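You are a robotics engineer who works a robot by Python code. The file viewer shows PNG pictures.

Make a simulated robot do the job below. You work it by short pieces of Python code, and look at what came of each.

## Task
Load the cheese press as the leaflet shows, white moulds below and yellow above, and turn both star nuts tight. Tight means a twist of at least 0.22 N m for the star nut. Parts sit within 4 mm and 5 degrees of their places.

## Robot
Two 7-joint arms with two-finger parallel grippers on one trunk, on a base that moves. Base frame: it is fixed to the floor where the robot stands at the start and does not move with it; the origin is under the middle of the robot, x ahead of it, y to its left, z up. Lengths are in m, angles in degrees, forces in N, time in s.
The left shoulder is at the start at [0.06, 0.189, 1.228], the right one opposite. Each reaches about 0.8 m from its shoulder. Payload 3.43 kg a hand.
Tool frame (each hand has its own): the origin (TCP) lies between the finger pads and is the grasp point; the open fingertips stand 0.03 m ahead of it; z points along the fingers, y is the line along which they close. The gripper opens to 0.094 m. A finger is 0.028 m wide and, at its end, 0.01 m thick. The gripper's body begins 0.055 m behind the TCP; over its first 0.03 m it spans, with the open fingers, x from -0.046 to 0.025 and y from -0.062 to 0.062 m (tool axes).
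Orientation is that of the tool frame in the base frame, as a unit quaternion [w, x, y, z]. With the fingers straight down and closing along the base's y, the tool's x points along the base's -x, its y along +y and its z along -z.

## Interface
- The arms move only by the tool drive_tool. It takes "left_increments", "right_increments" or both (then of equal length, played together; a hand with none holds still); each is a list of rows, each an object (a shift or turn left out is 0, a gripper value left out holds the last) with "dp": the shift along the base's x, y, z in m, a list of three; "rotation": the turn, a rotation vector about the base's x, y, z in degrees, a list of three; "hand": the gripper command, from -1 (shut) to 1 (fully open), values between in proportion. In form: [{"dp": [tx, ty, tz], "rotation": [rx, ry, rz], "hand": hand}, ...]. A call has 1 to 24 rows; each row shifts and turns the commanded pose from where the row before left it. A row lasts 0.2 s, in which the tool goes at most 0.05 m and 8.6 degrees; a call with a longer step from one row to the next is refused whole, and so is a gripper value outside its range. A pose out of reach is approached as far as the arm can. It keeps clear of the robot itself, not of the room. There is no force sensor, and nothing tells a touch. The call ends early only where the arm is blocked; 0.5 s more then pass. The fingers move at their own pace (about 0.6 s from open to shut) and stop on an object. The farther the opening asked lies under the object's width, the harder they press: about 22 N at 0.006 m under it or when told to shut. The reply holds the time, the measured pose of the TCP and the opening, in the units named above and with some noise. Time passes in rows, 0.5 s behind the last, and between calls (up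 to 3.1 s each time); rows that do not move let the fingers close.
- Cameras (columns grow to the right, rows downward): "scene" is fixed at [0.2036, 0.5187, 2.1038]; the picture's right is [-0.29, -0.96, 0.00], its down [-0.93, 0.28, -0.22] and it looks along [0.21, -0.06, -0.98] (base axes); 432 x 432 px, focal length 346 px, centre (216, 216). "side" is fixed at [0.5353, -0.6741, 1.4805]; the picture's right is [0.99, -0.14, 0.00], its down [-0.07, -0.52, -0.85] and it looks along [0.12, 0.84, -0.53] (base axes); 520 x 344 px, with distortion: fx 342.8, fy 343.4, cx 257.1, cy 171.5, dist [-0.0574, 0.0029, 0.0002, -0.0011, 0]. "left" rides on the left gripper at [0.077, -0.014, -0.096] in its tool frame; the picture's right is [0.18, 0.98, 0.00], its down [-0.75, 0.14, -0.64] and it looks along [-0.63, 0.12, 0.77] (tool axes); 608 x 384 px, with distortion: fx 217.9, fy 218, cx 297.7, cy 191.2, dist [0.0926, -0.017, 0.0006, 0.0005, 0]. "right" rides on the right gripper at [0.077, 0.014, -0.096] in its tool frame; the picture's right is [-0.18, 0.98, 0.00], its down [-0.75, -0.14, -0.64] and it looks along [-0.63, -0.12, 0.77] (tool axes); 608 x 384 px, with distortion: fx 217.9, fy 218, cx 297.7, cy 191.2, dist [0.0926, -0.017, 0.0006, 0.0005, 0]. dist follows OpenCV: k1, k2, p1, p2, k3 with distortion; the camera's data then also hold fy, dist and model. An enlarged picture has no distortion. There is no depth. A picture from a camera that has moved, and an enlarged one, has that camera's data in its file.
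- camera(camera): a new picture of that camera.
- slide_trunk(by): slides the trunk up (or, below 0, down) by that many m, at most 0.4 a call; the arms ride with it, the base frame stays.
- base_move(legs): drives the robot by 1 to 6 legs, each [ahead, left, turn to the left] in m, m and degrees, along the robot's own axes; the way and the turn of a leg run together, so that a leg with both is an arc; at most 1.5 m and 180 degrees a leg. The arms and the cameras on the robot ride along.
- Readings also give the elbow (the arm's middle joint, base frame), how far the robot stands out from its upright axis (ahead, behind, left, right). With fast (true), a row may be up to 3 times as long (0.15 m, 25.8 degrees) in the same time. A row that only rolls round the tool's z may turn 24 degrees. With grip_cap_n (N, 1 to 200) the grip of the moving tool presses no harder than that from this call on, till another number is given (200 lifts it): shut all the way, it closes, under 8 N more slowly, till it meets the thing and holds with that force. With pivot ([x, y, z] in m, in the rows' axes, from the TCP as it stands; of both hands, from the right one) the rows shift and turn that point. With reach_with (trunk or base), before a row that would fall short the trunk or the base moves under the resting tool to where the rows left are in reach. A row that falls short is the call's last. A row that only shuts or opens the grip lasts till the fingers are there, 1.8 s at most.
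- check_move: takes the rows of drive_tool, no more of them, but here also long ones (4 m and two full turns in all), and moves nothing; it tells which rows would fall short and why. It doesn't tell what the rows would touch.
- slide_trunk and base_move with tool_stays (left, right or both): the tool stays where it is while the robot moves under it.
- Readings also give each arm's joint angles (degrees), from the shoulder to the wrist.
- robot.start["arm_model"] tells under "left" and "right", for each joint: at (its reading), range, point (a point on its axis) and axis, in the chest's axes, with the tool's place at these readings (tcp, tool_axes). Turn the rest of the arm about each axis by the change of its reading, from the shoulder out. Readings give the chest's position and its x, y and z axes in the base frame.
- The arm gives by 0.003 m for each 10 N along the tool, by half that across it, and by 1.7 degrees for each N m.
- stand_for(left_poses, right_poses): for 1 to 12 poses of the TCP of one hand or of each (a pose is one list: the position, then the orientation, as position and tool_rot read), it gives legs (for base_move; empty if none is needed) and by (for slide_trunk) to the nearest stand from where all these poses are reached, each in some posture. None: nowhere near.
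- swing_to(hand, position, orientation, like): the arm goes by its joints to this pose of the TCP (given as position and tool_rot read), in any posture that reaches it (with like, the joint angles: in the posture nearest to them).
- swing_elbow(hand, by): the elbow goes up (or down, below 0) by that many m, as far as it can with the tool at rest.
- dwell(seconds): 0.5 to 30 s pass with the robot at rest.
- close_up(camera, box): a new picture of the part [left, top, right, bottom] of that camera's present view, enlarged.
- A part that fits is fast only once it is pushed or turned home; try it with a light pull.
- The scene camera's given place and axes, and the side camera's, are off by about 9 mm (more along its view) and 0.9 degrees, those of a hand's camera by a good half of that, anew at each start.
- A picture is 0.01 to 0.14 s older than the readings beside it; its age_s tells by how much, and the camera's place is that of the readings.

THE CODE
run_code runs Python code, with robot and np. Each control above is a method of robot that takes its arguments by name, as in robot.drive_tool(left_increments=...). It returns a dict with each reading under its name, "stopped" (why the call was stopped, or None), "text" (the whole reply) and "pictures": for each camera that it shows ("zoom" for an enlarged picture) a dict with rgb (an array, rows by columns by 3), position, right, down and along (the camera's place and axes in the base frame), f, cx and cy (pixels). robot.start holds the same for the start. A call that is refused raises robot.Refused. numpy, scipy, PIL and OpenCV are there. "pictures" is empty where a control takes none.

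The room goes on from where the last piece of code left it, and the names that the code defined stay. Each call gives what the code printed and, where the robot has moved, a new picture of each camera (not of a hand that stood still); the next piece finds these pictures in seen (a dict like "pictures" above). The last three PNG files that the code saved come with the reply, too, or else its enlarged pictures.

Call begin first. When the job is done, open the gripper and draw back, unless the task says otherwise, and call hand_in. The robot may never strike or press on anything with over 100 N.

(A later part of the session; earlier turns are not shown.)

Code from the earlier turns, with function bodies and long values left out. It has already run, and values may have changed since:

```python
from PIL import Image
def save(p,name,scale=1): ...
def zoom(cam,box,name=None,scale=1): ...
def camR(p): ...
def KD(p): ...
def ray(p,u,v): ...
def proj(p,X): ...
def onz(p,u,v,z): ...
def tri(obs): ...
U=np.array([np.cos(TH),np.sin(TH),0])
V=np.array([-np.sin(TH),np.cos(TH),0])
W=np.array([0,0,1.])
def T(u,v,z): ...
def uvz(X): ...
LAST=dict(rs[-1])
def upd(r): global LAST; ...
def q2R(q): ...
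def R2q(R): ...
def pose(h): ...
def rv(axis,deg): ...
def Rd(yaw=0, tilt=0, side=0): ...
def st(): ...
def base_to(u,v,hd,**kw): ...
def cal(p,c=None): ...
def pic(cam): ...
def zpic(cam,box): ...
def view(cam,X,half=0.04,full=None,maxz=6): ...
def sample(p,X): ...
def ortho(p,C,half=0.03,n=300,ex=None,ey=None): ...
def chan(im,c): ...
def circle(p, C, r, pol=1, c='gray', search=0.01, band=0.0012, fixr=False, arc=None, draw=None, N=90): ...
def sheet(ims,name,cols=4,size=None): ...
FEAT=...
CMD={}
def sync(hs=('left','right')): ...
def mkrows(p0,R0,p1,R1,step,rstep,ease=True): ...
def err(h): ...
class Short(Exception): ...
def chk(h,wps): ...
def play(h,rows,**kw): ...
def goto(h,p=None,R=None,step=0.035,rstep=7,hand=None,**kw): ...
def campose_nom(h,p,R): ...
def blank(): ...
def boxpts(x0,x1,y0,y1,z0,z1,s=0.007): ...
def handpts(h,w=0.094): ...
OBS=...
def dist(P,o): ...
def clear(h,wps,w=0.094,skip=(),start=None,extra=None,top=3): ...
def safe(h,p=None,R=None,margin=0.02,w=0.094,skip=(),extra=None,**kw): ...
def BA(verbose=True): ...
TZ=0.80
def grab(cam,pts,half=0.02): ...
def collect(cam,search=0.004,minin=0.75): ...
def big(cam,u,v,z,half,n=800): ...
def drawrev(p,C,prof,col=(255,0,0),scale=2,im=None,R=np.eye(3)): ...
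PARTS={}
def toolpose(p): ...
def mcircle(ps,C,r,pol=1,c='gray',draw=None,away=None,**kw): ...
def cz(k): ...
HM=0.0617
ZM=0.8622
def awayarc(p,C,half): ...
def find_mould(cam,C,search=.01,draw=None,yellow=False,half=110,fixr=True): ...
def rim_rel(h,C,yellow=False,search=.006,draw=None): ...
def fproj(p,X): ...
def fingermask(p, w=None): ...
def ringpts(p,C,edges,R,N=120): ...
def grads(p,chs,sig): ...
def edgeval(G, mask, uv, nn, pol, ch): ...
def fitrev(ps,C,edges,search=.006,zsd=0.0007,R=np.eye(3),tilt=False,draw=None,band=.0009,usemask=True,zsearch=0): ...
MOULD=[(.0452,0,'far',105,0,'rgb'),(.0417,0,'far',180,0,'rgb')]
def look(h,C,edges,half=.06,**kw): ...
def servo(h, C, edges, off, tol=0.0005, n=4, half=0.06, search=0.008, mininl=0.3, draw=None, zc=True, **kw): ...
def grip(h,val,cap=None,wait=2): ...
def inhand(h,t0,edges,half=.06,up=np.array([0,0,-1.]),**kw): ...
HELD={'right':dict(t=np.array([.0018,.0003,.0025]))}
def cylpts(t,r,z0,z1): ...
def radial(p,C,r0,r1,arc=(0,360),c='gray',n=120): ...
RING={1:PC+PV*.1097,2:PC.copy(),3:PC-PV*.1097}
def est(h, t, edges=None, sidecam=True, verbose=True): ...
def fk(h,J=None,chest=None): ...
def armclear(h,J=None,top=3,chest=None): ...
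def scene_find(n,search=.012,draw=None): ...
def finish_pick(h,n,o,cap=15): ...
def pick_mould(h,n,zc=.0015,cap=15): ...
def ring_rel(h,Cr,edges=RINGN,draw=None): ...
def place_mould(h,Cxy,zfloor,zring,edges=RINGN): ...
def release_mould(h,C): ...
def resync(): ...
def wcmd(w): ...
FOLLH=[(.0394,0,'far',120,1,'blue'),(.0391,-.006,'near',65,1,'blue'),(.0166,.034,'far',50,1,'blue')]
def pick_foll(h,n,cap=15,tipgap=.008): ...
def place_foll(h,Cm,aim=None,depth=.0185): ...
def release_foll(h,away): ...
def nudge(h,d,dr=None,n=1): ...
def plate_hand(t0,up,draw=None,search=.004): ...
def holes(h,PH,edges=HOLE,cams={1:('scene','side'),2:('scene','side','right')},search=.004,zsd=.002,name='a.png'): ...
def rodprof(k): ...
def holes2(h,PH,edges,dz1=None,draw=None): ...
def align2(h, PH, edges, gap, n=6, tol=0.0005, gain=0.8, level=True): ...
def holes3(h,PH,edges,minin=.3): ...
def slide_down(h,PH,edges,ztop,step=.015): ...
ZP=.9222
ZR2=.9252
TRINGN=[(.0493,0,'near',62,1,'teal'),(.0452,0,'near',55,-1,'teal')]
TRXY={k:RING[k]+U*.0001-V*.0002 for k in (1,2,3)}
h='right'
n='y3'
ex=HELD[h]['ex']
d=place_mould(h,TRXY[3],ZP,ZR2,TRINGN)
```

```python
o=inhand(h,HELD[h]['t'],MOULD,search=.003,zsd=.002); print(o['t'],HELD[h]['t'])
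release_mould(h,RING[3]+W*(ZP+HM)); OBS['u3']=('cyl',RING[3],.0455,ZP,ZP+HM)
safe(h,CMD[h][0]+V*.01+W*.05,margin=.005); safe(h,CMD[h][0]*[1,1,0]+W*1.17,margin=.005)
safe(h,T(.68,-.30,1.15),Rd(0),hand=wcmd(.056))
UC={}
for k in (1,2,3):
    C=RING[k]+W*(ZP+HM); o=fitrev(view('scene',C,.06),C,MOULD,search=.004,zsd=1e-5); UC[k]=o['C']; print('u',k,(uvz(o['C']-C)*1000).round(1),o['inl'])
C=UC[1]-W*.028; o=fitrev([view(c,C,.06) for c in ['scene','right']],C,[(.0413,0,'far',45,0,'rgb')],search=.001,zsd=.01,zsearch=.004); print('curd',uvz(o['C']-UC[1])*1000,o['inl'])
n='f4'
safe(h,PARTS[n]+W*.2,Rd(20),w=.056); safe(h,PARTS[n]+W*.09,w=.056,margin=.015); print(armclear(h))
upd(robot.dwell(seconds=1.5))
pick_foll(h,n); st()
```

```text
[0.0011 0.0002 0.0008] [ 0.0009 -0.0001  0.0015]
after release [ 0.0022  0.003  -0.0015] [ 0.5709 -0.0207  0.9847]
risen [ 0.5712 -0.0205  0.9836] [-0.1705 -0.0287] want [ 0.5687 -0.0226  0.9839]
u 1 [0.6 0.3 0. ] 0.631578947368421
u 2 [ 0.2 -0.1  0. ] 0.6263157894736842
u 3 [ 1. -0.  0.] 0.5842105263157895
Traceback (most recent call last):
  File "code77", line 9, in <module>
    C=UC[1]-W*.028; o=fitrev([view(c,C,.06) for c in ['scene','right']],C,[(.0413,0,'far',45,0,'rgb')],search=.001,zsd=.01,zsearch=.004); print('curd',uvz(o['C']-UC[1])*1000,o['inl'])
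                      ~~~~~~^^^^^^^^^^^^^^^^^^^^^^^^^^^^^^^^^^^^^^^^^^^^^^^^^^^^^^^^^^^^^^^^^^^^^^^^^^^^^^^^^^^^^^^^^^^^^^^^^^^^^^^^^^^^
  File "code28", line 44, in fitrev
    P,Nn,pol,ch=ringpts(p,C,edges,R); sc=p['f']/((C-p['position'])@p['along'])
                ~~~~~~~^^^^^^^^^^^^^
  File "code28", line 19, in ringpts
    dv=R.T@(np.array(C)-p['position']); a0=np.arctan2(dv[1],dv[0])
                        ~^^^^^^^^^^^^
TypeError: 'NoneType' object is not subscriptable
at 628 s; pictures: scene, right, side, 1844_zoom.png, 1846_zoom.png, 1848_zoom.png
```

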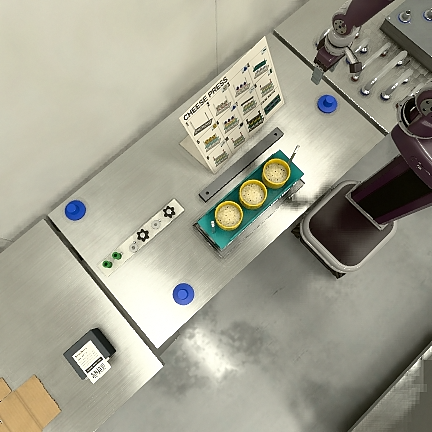

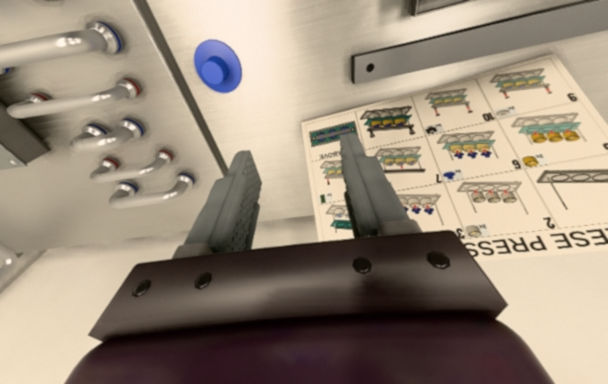

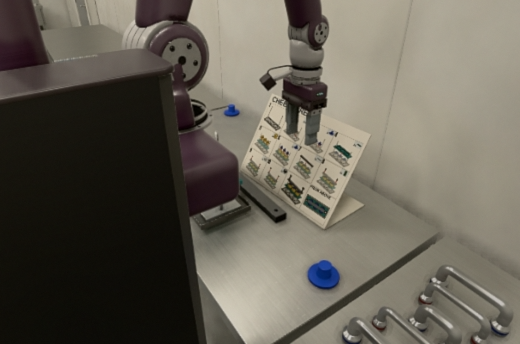

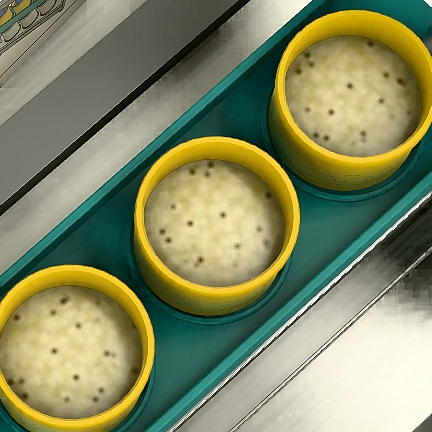

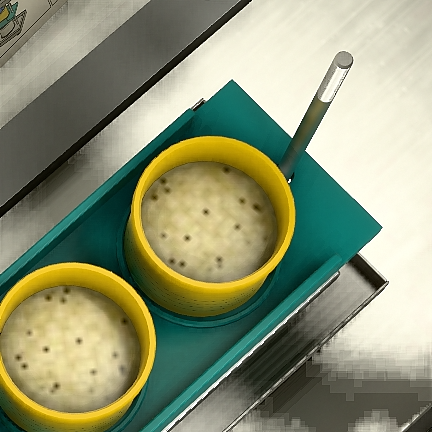

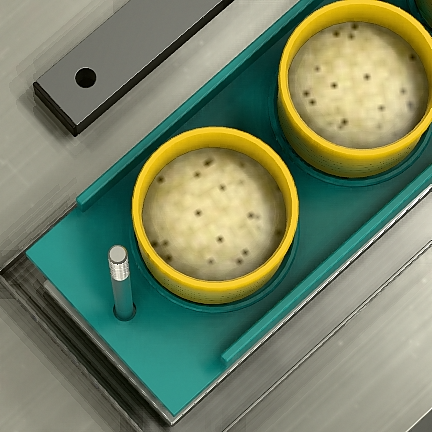

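```python
for k in (2,3):
    C=UC[k]-W*.028; o=fitrev(view('scene',C,.06),C,[(.0413,0,'far',70,-1,'yellow')],search=.003,zsd=1e-5); print('curd',uvz(o['C']-UC[k])*1000,o['inl'])
n='f4'
safe(h,PARTS[n]+W*.2,Rd(20),w=.056); safe(h,PARTS[n]+W*.09,w=.056,margin=.015); print(armclear(h))
upd(robot.dwell(seconds=1.5))
pick_foll(h,n); st()
ex=HELD[h]['ex']; kw=dict(extra=ex,w=.035)
safe(h,T(.68,-.38,1.17),margin=.015,**kw)
o=inhand(h,HELD[h]['t'],FOLLH,half=.05,search=.002,zsd=.0007,up=HELD[h]['up']); print(o['t'],o['inl']); HELD[h]['t']=o['t']
safe(h,T(.65,-.15,1.17),Rd(-45),**kw)
safe(h,UC[3]*[1,1,0]+V*.01+W*1.17,Rd(-90),**kw)
safe(h,UC[3]+W*.065,margin=.012,step=.02,**kw); print(armclear(h))
```

```text
curd [ -0.2608   0.7305 -28.    ] 0.9130434782608695
curd [  0.068    0.4153 -28.    ] 0.9347826086956522
[('f4k', 0.222), ('leaf', 0.245), ('f4', 0.255)]
  servo [  0.18  -0.92 -19.89] inl 0.82 at [ 0.6621 -0.4429  0.81  ]
  servo [0.84 0.17 0.33] inl 0.61 at [ 0.6617 -0.4427  0.8105]
  servo [-0.66 -0.22  0.07] inl 0.68 at [ 0.6631 -0.4418  0.8097]
at grasp [-0.2  -0.44 -0.85] 0.3252032520325203
width 0.0329
in hand [ 0.0003 -0.0002  0.0388] [-0.0002  0.0004  0.0383] 0.54 0.0329
left uvz [ 0.0351 -0.0744  1.2521] z [-0.002 -0.001 -1.   ] y [-1.    -0.004  0.002] w 0.0942 J [-7.7, -8.8, 26.0, 125.4, -0.2, 37.5, 7.9]
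right uvz [ 0.6633 -0.4399  0.878 ] z [ 0.002 -0.004 -1.   ] y [-0.341  0.94  -0.004] w 0.0329 J [113.9, 53.3, 60.1, 63.5, -3.6, 2.9, -40.0]
base uv [ 0.1929 -0.3731] hd 90.2 chest z 1.3525 out [0.351, 0.261, 0.266, 0.525] t 639.2
[-0.0001  0.0004  0.0381] 0.6217948717948718
[('rod2', 0.138), ('u3', 0.231), ('u2', 0.239)]
at 650 s; pictures: scene, right, side, a.png
```

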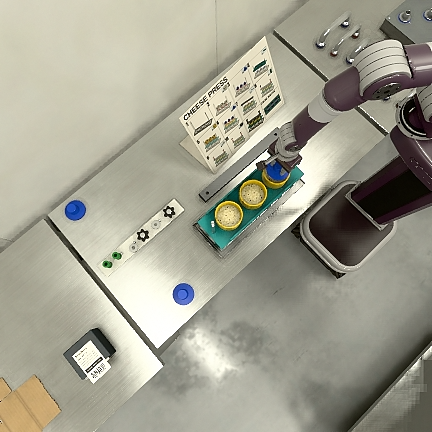

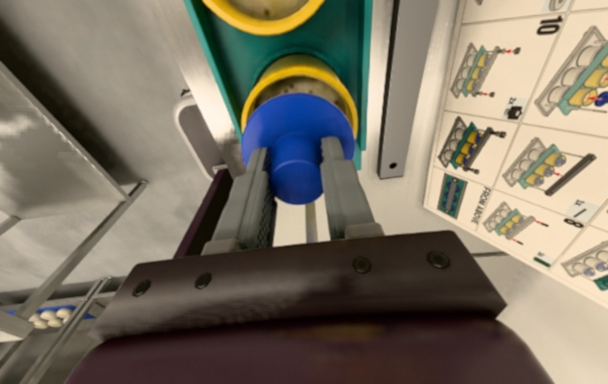

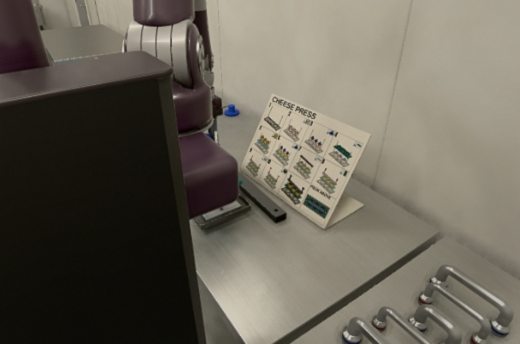

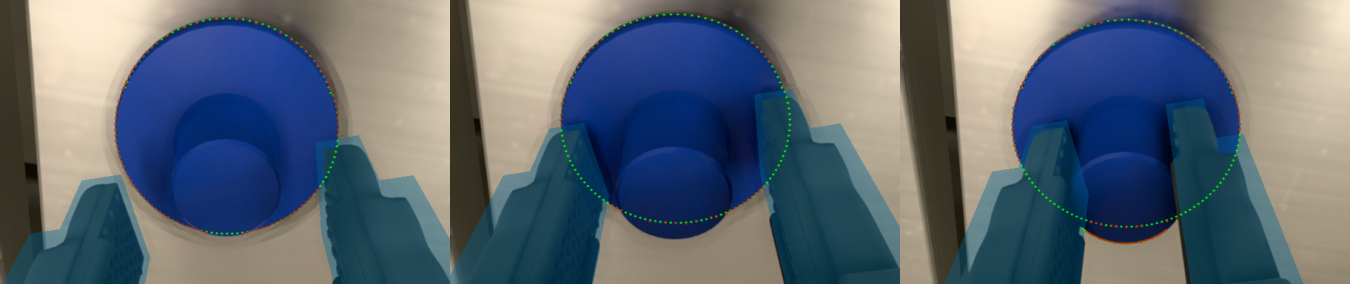

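```python
d=place_foll(h,UC[3],depth=.0175); print(armclear(h))
assert abs(d[2])<.003
release_foll(h,V*.01); OBS['uk3']=('cyl',RING[3],.018,ZP,1.002)
safe(h,T(.40,-.08,1.25),Rd(90),w=.046)
base_to(.09,.05,90); base_to(.09,.05,0); base_to(.09,.25,0); resync(); st()
for n in ('f1','f3'):
    o=scene_find(n); print(n,uvz(o['C']),uvz(PARTS[n]),o['inl'])
```

```text
mould [ 0.5701 -0.0216  0.9839] 0.68 d [  0.33   1.05 -45.32]
  mould [ 0.5715 -0.0214  0.9839] 0.74 d [  1.19  -0.23 -32.17]
  mould [ 0.5703 -0.0215  0.9839] 0.97 d [ -0.05   0.89 -33.01]
  mould [ 0.5702 -0.0215  0.9839] 0.97 d [ -0.31   0.76 -33.02]
  mould [ 0.571  -0.0208  0.9839] 1.0 d [  0.39   0.41 -18.46]
  mould [ 0.5702 -0.0206  0.9839] 1.0 d [ 0.69  0.66 -4.66]
  mould [ 0.5697 -0.0218  0.9839] 0.97 d [-0.09 -0.87 -1.48]
  mould [ 0.5696 -0.0218  0.9839] 0.92 d [-0.1  -0.94 -1.46]
in hand [-0.0001  0.0004  0.0381] [-0.0013  0.0002  0.039 ] err [-1.2 -1.8  2.6]
[('rod2', 0.099), ('u3', 0.186), ('u2', 0.194)]
0.0461
Traceback (most recent call last):
  File "code79", line 5, in <module>
    safe(h,T(.40,-.08,1.25),Rd(90),w=.046)
    ~~~~^^^^^^^^^^^^^^^^^^^^^^^^^^^^^^^^^^
  File "code14", line 52, in safe
    if 'every row' not in r['text']: raise Short(r['text'])
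                                     ^^^^^^^^^^^^^^^^^^^^^^
Short: right hand would fall short: row 1 (row 1: joint 7 at its end (1 is at the shoulder); short by 0.176 m and 157.0 degrees; another posture of the arm reaches the last pose; with reach_with the robot looks for a place from which the rows are in reach)
at 660 s; pictures: scene, right, side, a.png
```

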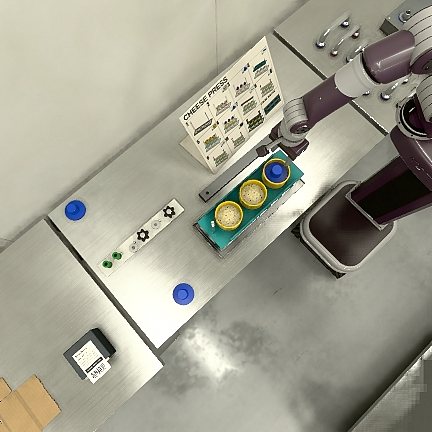

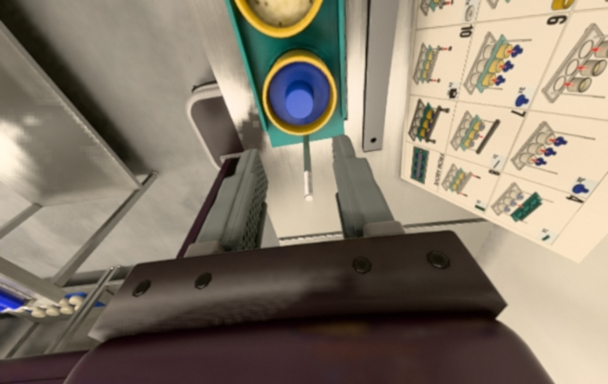

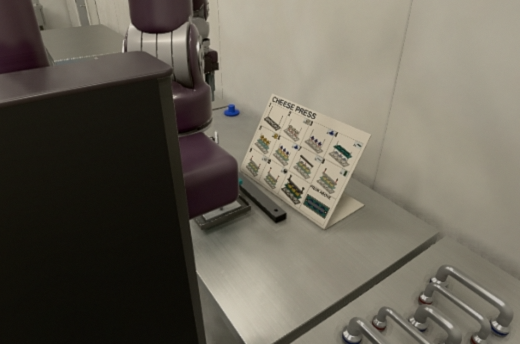

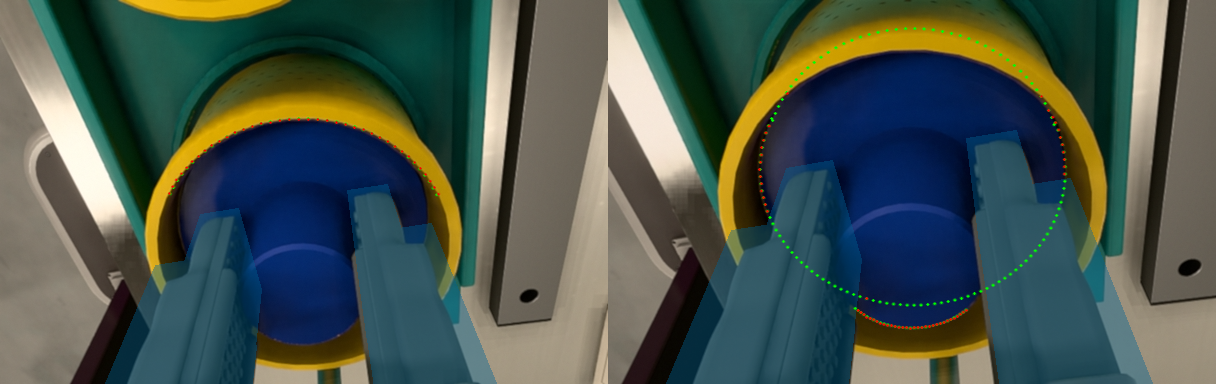

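```python
safe(h,T(.52,-.04,1.22),Rd(0),w=.046); safe(h,T(.40,-.06,1.25),Rd(90),w=.046)
base_to(.09,.10,90); base_to(.09,.10,0); base_to(.09,.30,0); resync(); st()
for n in ('f1','f3'):
    o=scene_find(n); print(n,uvz(o['C']),uvz(PARTS[n]),o['inl'])
h='left'; n='f1'
safe(h,PARTS[n]+W*.25,Rd(0),w=.056,hand=wcmd(.056)); safe(h,PARTS[n]+W*.09,w=.056,margin=.015); print(armclear(h))
upd(robot.dwell(seconds=1.5))
pick_foll(h,n); st()
```

```text
left uvz [0.3946 0.4574 1.2528] z [-0.002  0.002 -1.   ] y [-0.003  1.     0.002] w 0.0942 J [-7.7, -12.9, 33.5, 121.2, -0.2, 38.3, 7.8]
right uvz [0.404  0.0936 1.2515] z [ 0.005 -0.003 -1.   ] y [ 0.011  1.    -0.003] w 0.0461 J [4.2, -10.8, 32.4, 120.6, -0.3, 37.4, -3.2]
base uv [0.0892 0.2973] hd -0.1 chest z 1.3565 out [0.361, 0.26, 0.264, 0.258] t 677.9
f1 [0.4887 0.4915 0.81  ] [0.4886 0.4915 0.81  ] 0.6398305084745762
f3 [1.0059 0.5923 0.81  ] [1.0058 0.5923 0.81  ] 0.711864406779661
[('rod1', 0.193), ('teal', 0.221), ('f1k', 0.222)]
  servo [ -0.72   2.41 -17.09] inl 0.84 at [0.4888 0.4924 0.8105]
  servo [ 0.73  0.23 -1.14] inl 0.65 at [0.4884 0.4922 0.81  ]
at grasp [ 1.32 -0.93 -0.22] 0.3089430894308943
width 0.033
in hand [ 0.0003 -0.0004  0.0384] [-0.0002 -0.0008  0.0381] 0.5 0.033
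left uvz [0.4898 0.4915 0.8766] z [ 0.003 -0.005 -1.   ] y [ 0.001  1.    -0.005] w 0.033 J [0.7, 61.7, 45.6, 68.0, 3.8, 4.7, -4.5]
right uvz [0.4052 0.0917 1.2494] z [ 0.006 -0.001 -1.   ] y [ 0.011  1.    -0.001] w 0.0461 J [4.2, -11.4, 32.5, 120.4, -0.3, 38.1, -3.3]
base uv [0.0892 0.2971] hd -0.1 chest z 1.356 out [0.446, 0.26, 0.262, 0.259] t 689.2
at 689 s; pictures: scene, right, left, side, a.png
```

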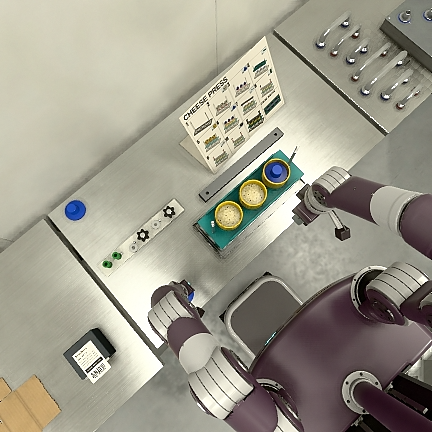

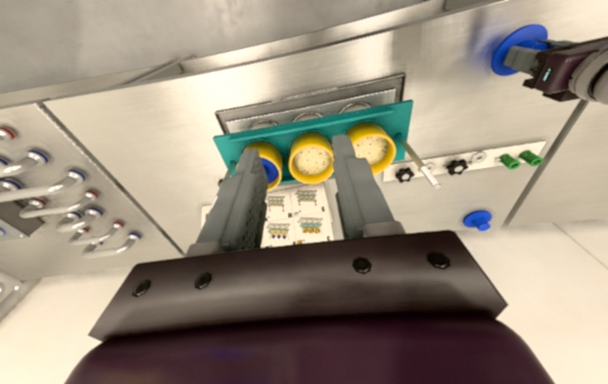

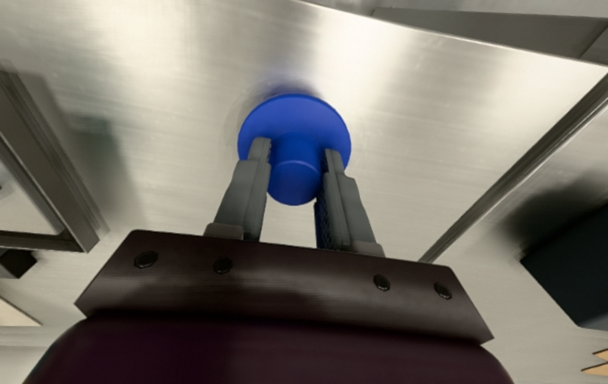

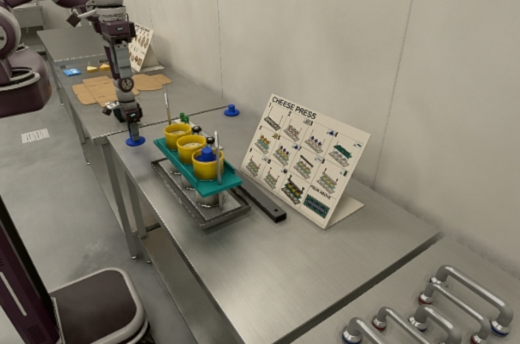

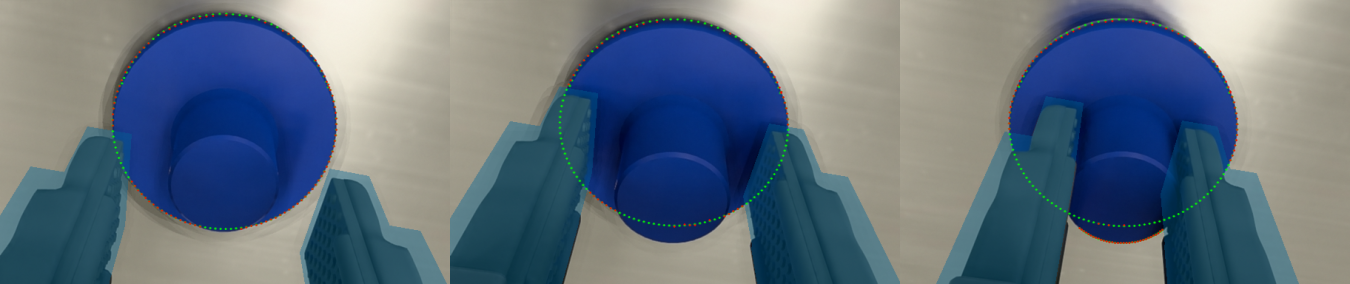

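```python
safe('right',T(.36,.06,1.27),Rd(0),w=.046)
ex=HELD[h]['ex']; kw=dict(extra=ex,w=.035)
safe(h,CMD[h][0]*[1,1,0]+W*1.17,margin=.015,**kw)
o=inhand(h,HELD[h]['t'],FOLLH,half=.05,search=.002,zsd=.0007,up=HELD[h]['up']); print(o['t'],o['inl']); HELD[h]['t']=o['t']
safe(h,UC[1]*[1,1,0]-V*.01+W*1.17,Rd(90),**kw)
safe(h,UC[1]+W*.065,margin=.012,step=.02,**kw); print(armclear(h))
d=place_foll(h,UC[1],depth=.0175); print(armclear(h))
assert abs(d[2])<.003
release_foll(h,-V*.01); OBS['uk1']=('cyl',RING[1],.018,ZP,1.002)
safe(h,T(.50,.35,1.25),Rd(0),w=.046); st()
```

```text
[-0.0001 -0.0008  0.038 ] 0.6089743589743589
[('rod1', 0.139), ('u1', 0.231), ('u2', 0.238)]
  mould [0.5693 0.1965 0.9839] 0.71 d [  1.67   1.6  -44.28]
  mould [0.5692 0.1949 0.9839] 1.0 d [ -0.83  -1.02 -31.57]
  mould [0.5678 0.1963 0.9839] 1.0 d [ -0.18  -0.17 -31.75]
  mould [0.5691 0.1955 0.9839] 1.0 d [  0.27   0.09 -19.16]
  mould [0.5697 0.1959 0.9839] 1.0 d [ 0.53 -0.42 -4.76]
  mould [0.5683 0.1962 0.9839] 1.0 d [ 0.36 -0.12  0.2 ]
  mould [0.5682 0.1962 0.9839] 1.0 d [0.13 0.23 0.38]
in hand [-0.0001 -0.0008  0.038 ] [-0.0013 -0.0006  0.0389] err [-0.9 -1.4  1.2]
[('rod1', 0.098), ('u1', 0.186), ('u2', 0.194)]
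0.0463
left uvz [0.4992 0.3492 1.2492] z [-0.002  0.    -1.   ] y [-0.003  1.     0.   ] w 0.0463 J [-21.8, 11.0, 28.0, 94.7, -0.1, 46.4, 21.9]
right uvz [0.3629 0.0591 1.2689] z [ 0.006 -0.001 -1.   ] y [ 0.001  1.    -0.001] w 0.0461 J [13.7, -18.9, 30.8, 127.8, -0.1, 40.0, -13.4]
base uv [0.0892 0.2971] hd -0.1 chest z 1.3591 out [0.463, 0.26, 0.273, 0.289] t 712.8
at 713 s; pictures: scene, right, left, side, a.png
```

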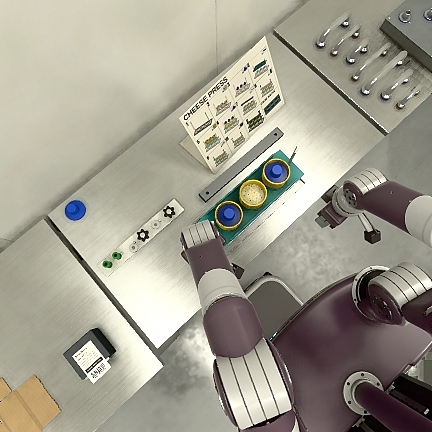

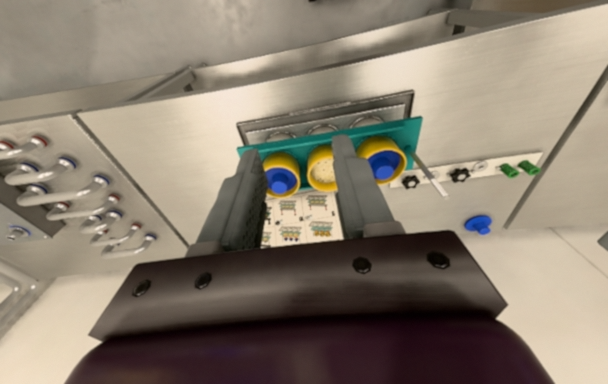

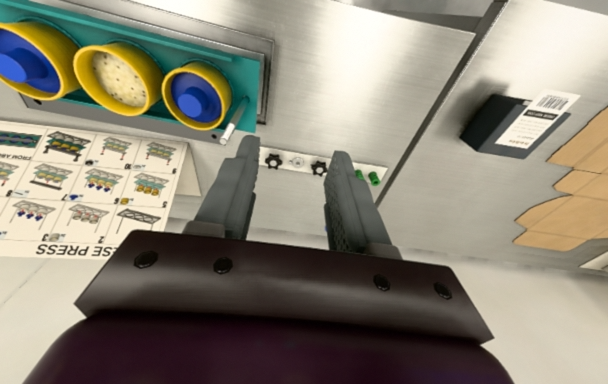

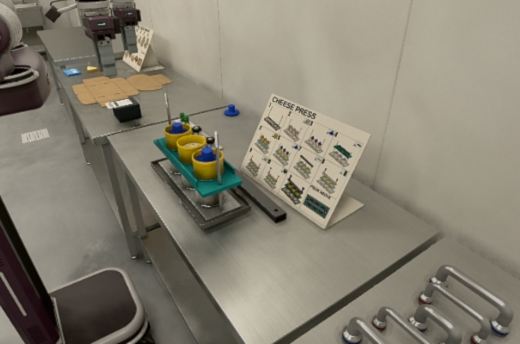

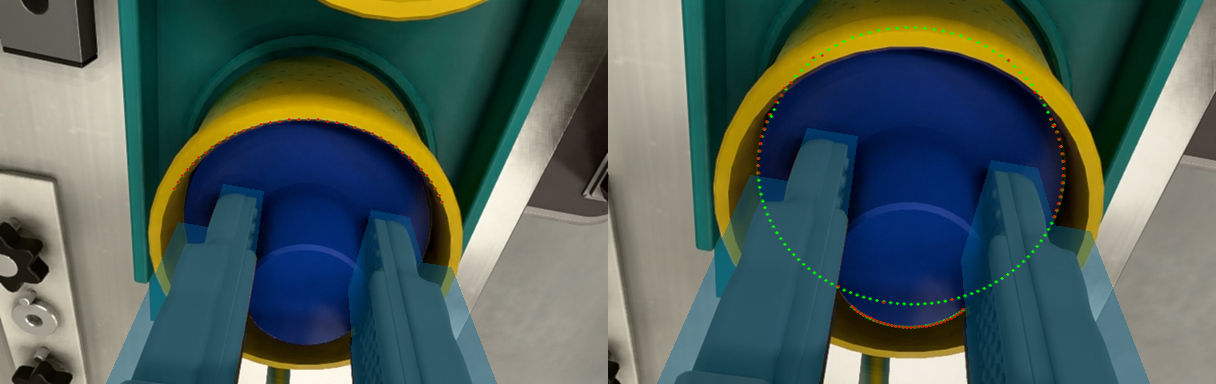

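```python
safe(h,T(.42,.48,1.25),Rd(0),w=.046); safe('right',T(.37,.14,1.27),Rd(0),w=.046)
base_to(.09,.30,-90); base_to(.19,.45,-90); resync(); st()
n='f3'
safe(h,T(.62,.42,1.20),Rd(-30),w=.056,hand=wcmd(.056))
safe(h,T(.78,.52,1.15),Rd(18,30),w=.056); st()
upd(robot.slide_trunk(by=-.20)); resync(); st(); print(armclear(h))
print(chk(h,[(PARTS[n]+W*.11-U*.01,Rd(18,30)),(PARTS[n]+W*.04-U*.009,Rd(18,30))])['text'])
blank()
```

```text
left uvz [0.3666 0.1173 1.2507] z [ 0.001 -0.002 -1.   ] y [1.    0.004 0.001] w 0.0463 J [-1.9, -8.2, 34.8, 116.4, -0.1, 36.9, 2.1]
right uvz [0.0255 0.1646 1.2702] z [ 0.003 -0.001 -1.   ] y [ 1.    -0.     0.003] w 0.0461 J [-7.2, -15.3, 29.1, 128.3, 0.1, 37.7, 7.4]
base uv [0.1864 0.4462] hd -89.8 chest z 1.3682 out [0.377, 0.253, 0.256, 0.262] t 722.4
left uvz [0.7799 0.5225 1.1477] z [ 0.476  0.159 -0.865] y [-0.314  0.949  0.002] w 0.0561 J [108.0, -1.2, 69.1, 82.0, 40.6, -0.1, -40.6]
right uvz [0.0276 0.1665 1.2691] z [ 0.001 -0.002 -1.   ] y [ 1.    -0.     0.001] w 0.0461 J [-7.2, -18.4, 31.2, 126.0, 0.1, 41.1, 7.4]
base uv [0.1864 0.4462] hd -89.8 chest z 1.3569 out [0.327, 0.253, 0.631, 0.261] t 729.0
left uvz [0.7791 0.5224 0.9486] z [ 0.477  0.156 -0.865] y [-0.31   0.951  0.001] w 0.0561 J [108.0, -1.5, 69.7, 81.7, 38.4, -0.1, -38.5]
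right uvz [0.0276 0.1666 1.0695] z [ 0.001 -0.002 -1.   ] y [ 1.    -0.     0.001] w 0.0461 J [-7.1, -18.6, 31.6, 125.9, 0.1, 41.0, 7.3]
base uv [0.1864 0.4462] hd -89.8 chest z 1.1589 out [0.327, 0.253, 0.63, 0.261] t 732.1
[('rod1', 0.171), ('teal', 0.208), ('u1', 0.224)]
every row is in reach
at 732 s; pictures: scene, right, left, side, a.png
```

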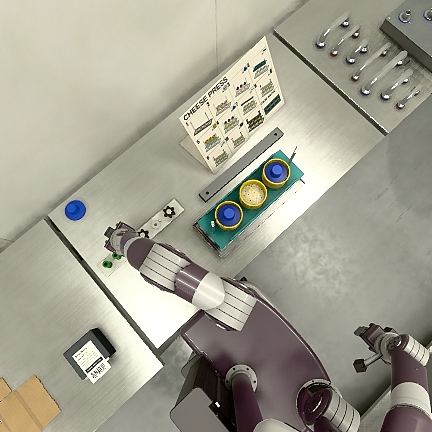

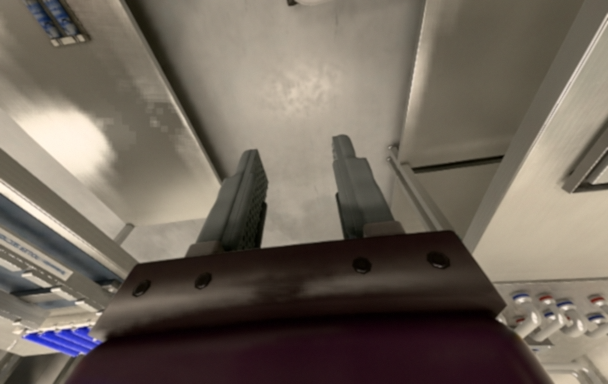

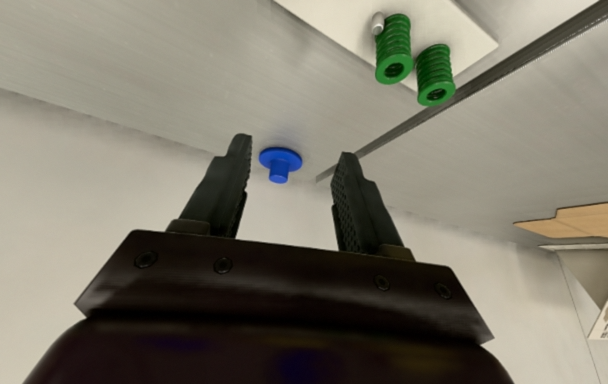

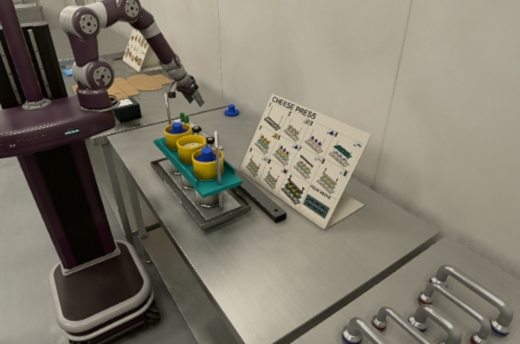

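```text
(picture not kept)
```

```python
OBS['springs']=('box',(.738,.565,.8),(.772,.645,.856))
safe(h,PARTS[n]+W*.12-U*.06,w=.056,step=.02); print(armclear(h),LAST['left_joint angles'])
safe(h,PARTS[n]+W*.095-U*.009,w=.056,step=.02,margin=.015); print(armclear(h),LAST['left_joint angles'])
upd(robot.dwell(seconds=1.5))
dr=[]; o=look(h,PARTS[n],FOLLH[:2],half=.05,draw=dr,zsd=.001); print(uvz(o['C']),o['inl']); sheet(dr,'a.png')
```

```text
[('rod1', 0.152), ('wall', 0.182), ('teal', 0.208)] [109.6, 64.6, -8.0, 81.3, 3.4, 12.1, -4.7]
[('wall', 0.132), ('rod1', 0.135), ('teal', 0.204)] [107.8, 77.9, -11.2, 61.3, -0.5, 22.0, 0.6]
[1.0054 0.592  0.8109] 0.6178861788617886
at 738 s; pictures: scene, left, side, a.png
```

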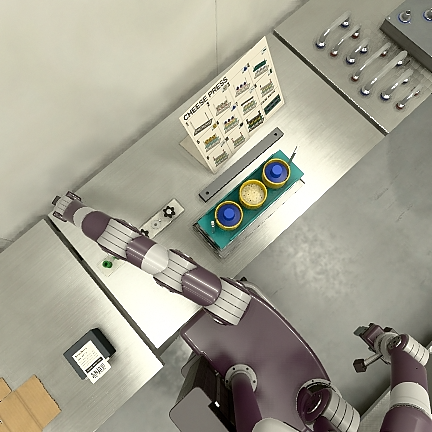

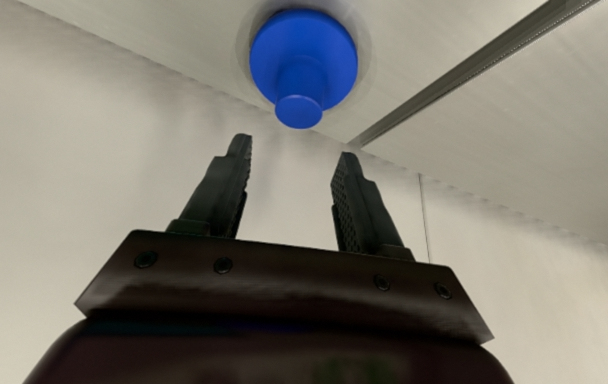

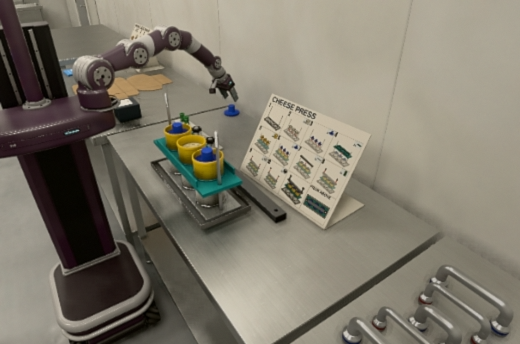

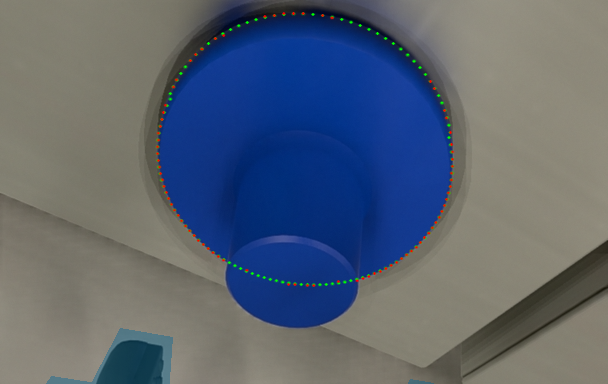

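```python
pick_foll(h,n); ex=HELD[h]['ex']; kw=dict(extra=ex,w=.035)
dest=T(.885,.45,.81)
cur=CMD[h][0]+CMD[h][1]@HELD[h]['t']
safe(h,CMD[h][0]+(dest-cur)*[1,1,0],margin=.015,step=.02,**kw); print(armclear(h))
X=est(h,HELD[h]['t']); nudge(h,-W*(X[2]-.813),n=3); X=est(h,HELD[h]['t']); nudge(h,-W*(X[2]-.8095),n=2); X=est(h,HELD[h]['t']); print(err(h))
grip(h,wcmd(.056)); goto(h,CMD[h][0]+W*.06,step=.015)
PARTS[n]=X*[1,1,0]+W*.81; OBS[n]=('cyl',X*[1,1,0],.04,TZ,.811); OBS[n+'k']=('cyl',X*[1,1,0],.018,TZ,.845)
upd(robot.slide_trunk(by=.10)); resync()
safe(h,PARTS[n]+W*.19,Rd(0),w=.056); safe(h,PARTS[n]+W*.09,w=.056,margin=.015); print(armclear(h)); st()
```

```text
servo [  1.85  -1.38 -19.83] inl 0.5 at [1.006  0.5923 0.8105]
  servo [-0.49 -0.67  0.19] inl 0.62 at [1.0056 0.5924 0.8101]
  servo [ 0.44 -0.26  0.28] inl 0.52 at [1.0053 0.5927 0.8109]
at grasp [-1.44  0.56 -0.93] 0.5040650406504065
width 0.0331
in hand [0.0138 0.0004 0.0403] [ 0.0132 -0.0008  0.0394] 0.65 0.0331
[('rod1', 0.167), ('rack', 0.175), ('teal', 0.188)]
  est [0.8852 0.4499 0.8399] cam [0.8851 0.4498 0.84  ] tcp [0.8853 0.4501 0.8399] 
  est [0.8842 0.4504 0.8118] cam [0.8838 0.4502 0.8119] tcp [0.885  0.4509 0.8117] 
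  est [0.884  0.4505 0.8105] cam [0.8838 0.4504 0.8105] tcp [0.8845 0.4506 0.8107] 
(array([-0.3481,  0.6388, -0.4328]), array([-0.0724,  0.2634, -0.0117]))
[('wall', 0.149), ('rod1', 0.179), ('f3k', 0.222)]
left uvz [0.8844 0.4514 0.9005] z [ 0.006 -0.001 -1.   ] y [ 0.001  1.    -0.001] w 0.056 J [96.8, 78.8, -5.8, 69.6, 0.3, 37.0, -7.2]
right uvz [0.0286 0.1661 1.1708] z [ 0.001 -0.002 -1.   ] y [ 1.    -0.     0.001] w 0.0461 J [-7.0, -17.7, 29.9, 126.7, 0.1, 40.9, 7.1]
base uv [0.1864 0.4462] hd -89.8 chest z 1.2564 out [0.327, 0.253, 0.744, 0.26] t 755.6
at 756 s; pictures: scene, right, left, side, a.png
```

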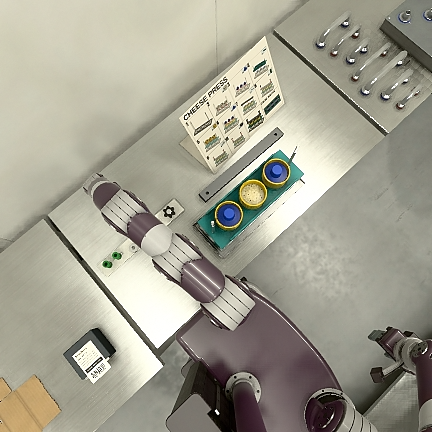

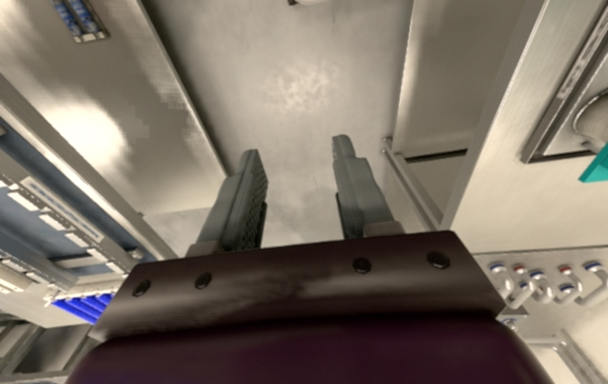

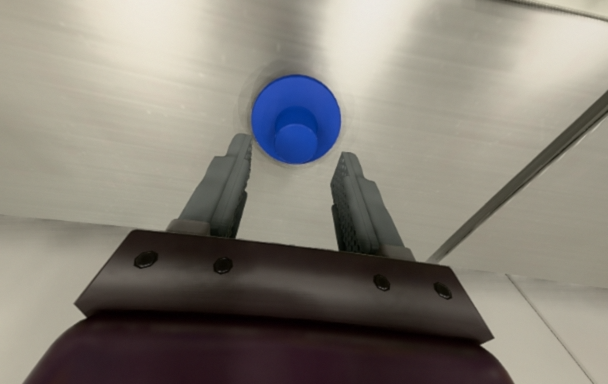

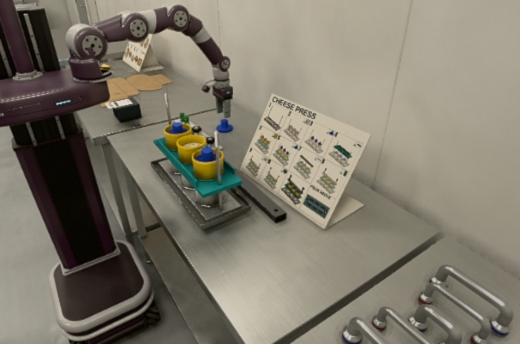

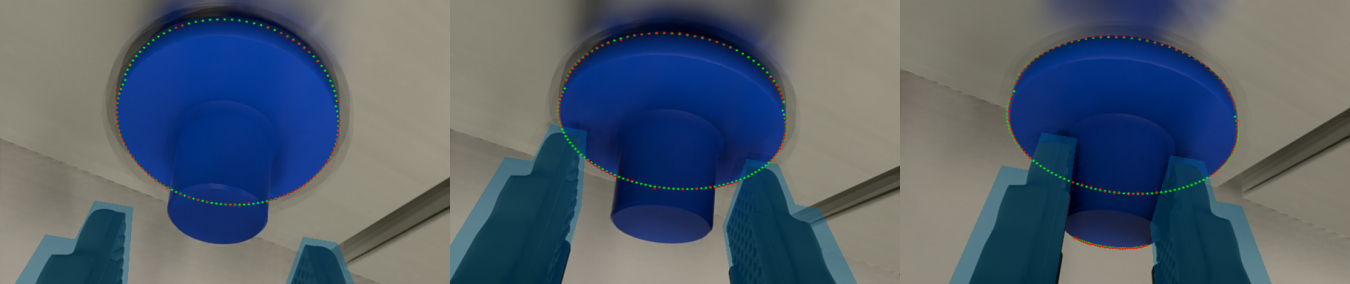

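```python
pick_foll(h,n); ex=HELD[h]['ex']; kw=dict(extra=ex,w=.035)
safe(h,T(.75,.42,1.08),margin=.015,**kw)
upd(robot.slide_trunk(by=.10)); resync()
o=inhand(h,HELD[h]['t'],FOLLH,half=.05,search=.002,zsd=.0007,up=HELD[h]['up']); print(o['t'],o['inl']); HELD[h]['t']=o['t']
safe(h,UC[2]*[1,1,0]+W*1.18,Rd(-45),**kw)
safe(h,UC[2]+W*.065,Rd(-20),margin=.012,step=.02,**kw); print(armclear(h))
d=place_foll(h,UC[2],depth=.0175); print(armclear(h))
assert abs(d[2])<.003
release_foll(h,V*0); OBS['uk2']=('cyl',RING[2],.018,ZP,1.002)
safe(h,T(.42,.10,1.25),Rd(-90),w=.046); st()
```

```text
servo [  1.83   0.04 -17.82] inl 0.78 at [0.8862 0.4501 0.81  ]
  servo [-0.3   1.07 -0.27] inl 0.66 at [0.8847 0.451  0.8105]
  servo [ 0.39 -0.05  0.33] inl 0.63 at [0.8843 0.4499 0.8108]
at grasp [-0.28 -0.81 -0.44] 0.36585365853658536
width 0.0333
in hand [ 0.0005 -0.0007  0.0384] [ 0.0003 -0.0007  0.0388] 0.58 0.0333
[ 0.0004 -0.0007  0.0388] 0.6282051282051282
[('rod1', 0.201), ('rod2', 0.203), ('uk1', 0.23)]
  mould [0.5683 0.0857 0.9839] 1.0 d [ -0.44  -0.95 -43.69]
  mould [0.5683 0.0859 0.9839] 1.0 d [ -0.92   0.83 -32.43]
  mould [0.5679 0.0873 0.9839] 1.0 d [  0.14   0.24 -32.8 ]
  mould [0.5678 0.0855 0.9839] 1.0 d [ -0.02  -0.03 -18.28]
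  mould [0.5685 0.0849 0.9839] 1.0 d [-0.61 -0.61 -6.02]
  mould [0.5677 0.0858 0.9839] 1.0 d [-0.28 -0.99  0.12]
  mould [0.5676 0.0858 0.9839] 1.0 d [-0.34 -0.42  0.27]
in hand [ 0.0004 -0.0007  0.0388] [-0.0009 -0.0005  0.0398] err [1.7 1.7 2.1]
[('rod1', 0.172), ('rod2', 0.174), ('u2', 0.187)]
0.0461
left uvz [0.421  0.1025 1.251 ] z [ 0.006 -0.001 -1.   ] y [ 1.    -0.005  0.006] w 0.0461 J [8.5, 9.4, 6.8, 128.1, -0.3, 35.5, -8.8]
right uvz [0.0271 0.1653 1.2678] z [ 0.001 -0.002 -1.   ] y [ 1.    -0.     0.001] w 0.0461 J [-7.3, -17.9, 30.2, 126.6, 0.1, 41.0, 7.4]
base uv [0.1864 0.4462] hd -89.8 chest z 1.356 out [0.394, 0.253, 0.281, 0.262] t 783.4
at 783 s; pictures: scene, right, left, side, a.png
```

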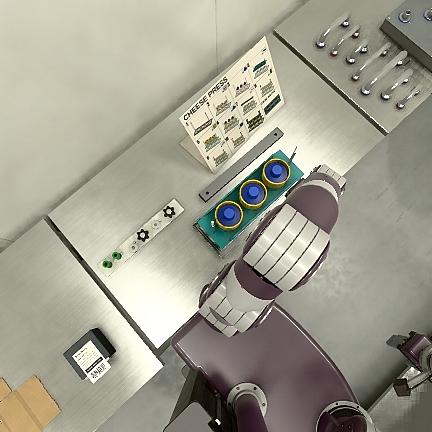

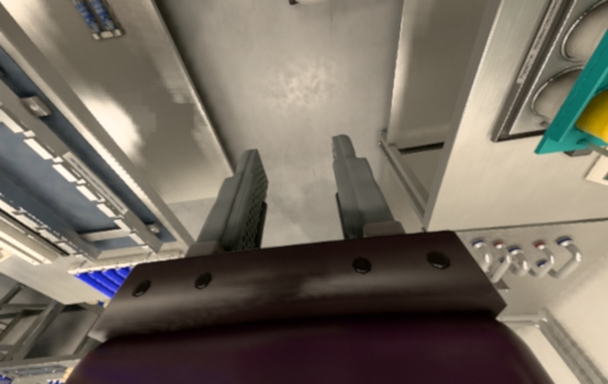

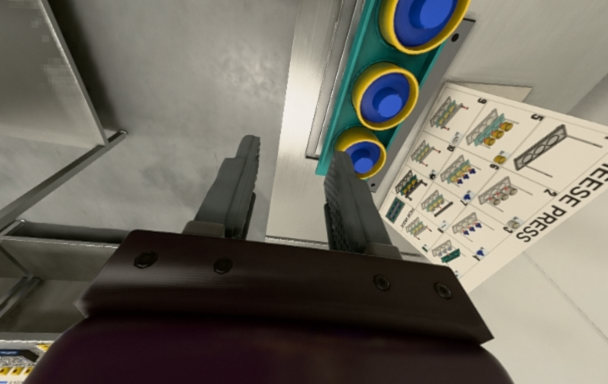

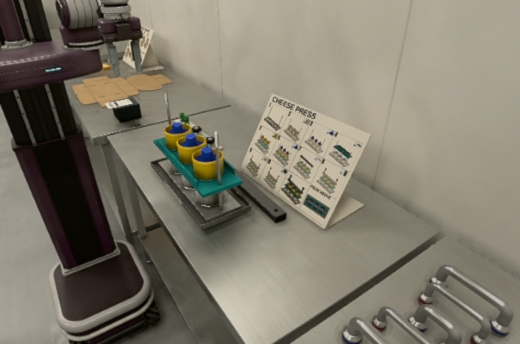

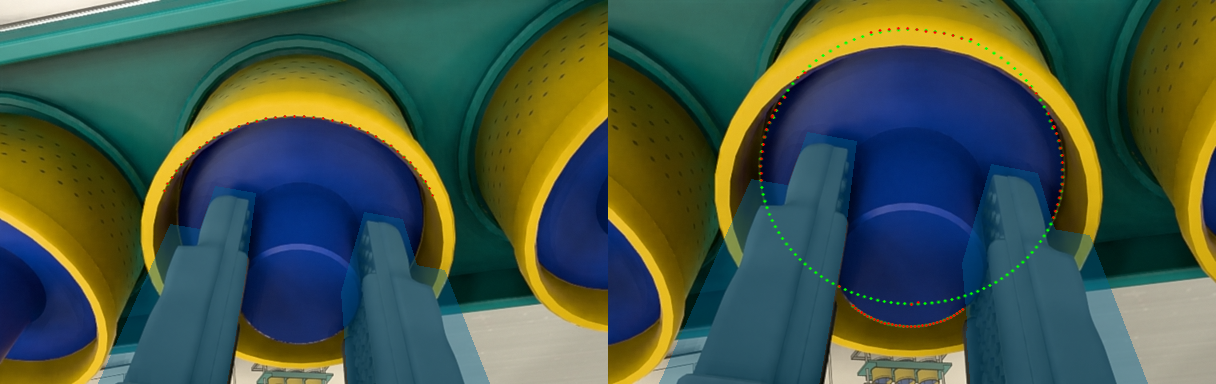

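```python
base_to(.09,.10,-90); base_to(.09,.10,0); base_to(.16,.0,0); resync()
safe('right',T(.40,-.32,1.25),Rd(0),w=.046); safe(h,T(.42,.30,1.27),Rd(0),w=.046); st()
dr=[]
for k in (1,2,3):
    C=RING[k]+W*1.001; o=fitrev([view(c,C,.05) for c in ('scene',)],C,[(.0163,0,'far',180,0,'rgb'),(.0394,-.0345,'far',70,1,'blue')],search=.004,zsd=1e-5,draw=dr); print(k,(uvz(o['C']-RING[k])*1000).round(1),o['inl'])
BHOLE=[(.0065,0,'far',180,-1,'gray')]
for k in ('bh1','bh2','rt1','rt2'):
    C,r,pol,c=FEAT[k]; o=circle(view('scene',C,.02),C,r,pol,c,search=.004,band=.0006); print(k,(uvz(o[0]-C)*1000).round(2),np.round(o[1:],4))
BC=(FEAT['bh1'][0]+FEAT['bh2'][0])/2; bv=uvz(FEAT['bh1'][0]-FEAT['bh2'][0]); byaw=-np.degrees(np.arctan2(bv[0],bv[1])); print(uvz(BC),byaw)
p=view('scene',BC,.22); Image.fromarray(ortho(p,BC,.22,1100)[400:700]).save('a.png')
save(view('side',FEAT['bh2'][0],.04),'b.png',1.5)
print(clear(h,[(BC*[1,1,0]+W*.834,Rd(-90+byaw))],start=(BC*[1,1,0]+W*1.15,Rd(-90+byaw)),w=.056,top=7))
```

```text
left uvz [0.4187 0.3018 1.2696] z [ 0.006  0.001 -1.   ] y [0.003 1.    0.001] w 0.0461 J [29.5, -3.1, 10.1, 136.8, 0.3, 35.9, -29.7]
right uvz [ 0.3978 -0.3178  1.2509] z [ 0.001 -0.004 -1.   ] y [-0.001  1.    -0.004] w 0.0461 J [34.4, -10.9, 26.5, 130.8, -0.4, 33.6, -34.4]
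base uv [ 0.1531 -0.0013] hd -0.3 chest z 1.3622 out [0.317, 0.247, 0.355, 0.368] t 796.8
1 [   0.3    0.1 1001. ] 0.5963855421686747
2 [  -0.     0.2 1001. ] 0.5903614457831325
3 [   1.8    1.2 1001. ] 0.572289156626506
bh1 [-0.02 -0.08  0.  ] [0.0066 0.0001 1.    ]
bh2 [-0.04  0.05  0.  ] [0.0066 0.0001 1.    ]
rt1 [ 0.04 -0.01  0.  ] [0.004  0.0001 0.9111]
rt2 [0.   0.09 0.  ] [0.0039 0.0001 0.9444]
[ 0.7079 -0.0047  0.8252] -0.5827779869867123
[('table', 0.004), ('bar', 0.0078), ('base', 0.0108), ('teal', 0.0124), ('leaf', 0.0127), ('m3', 0.0315), ('u3', 0.0315)]
at 797 s; pictures: scene, right, left, side, a.png, b.png
```

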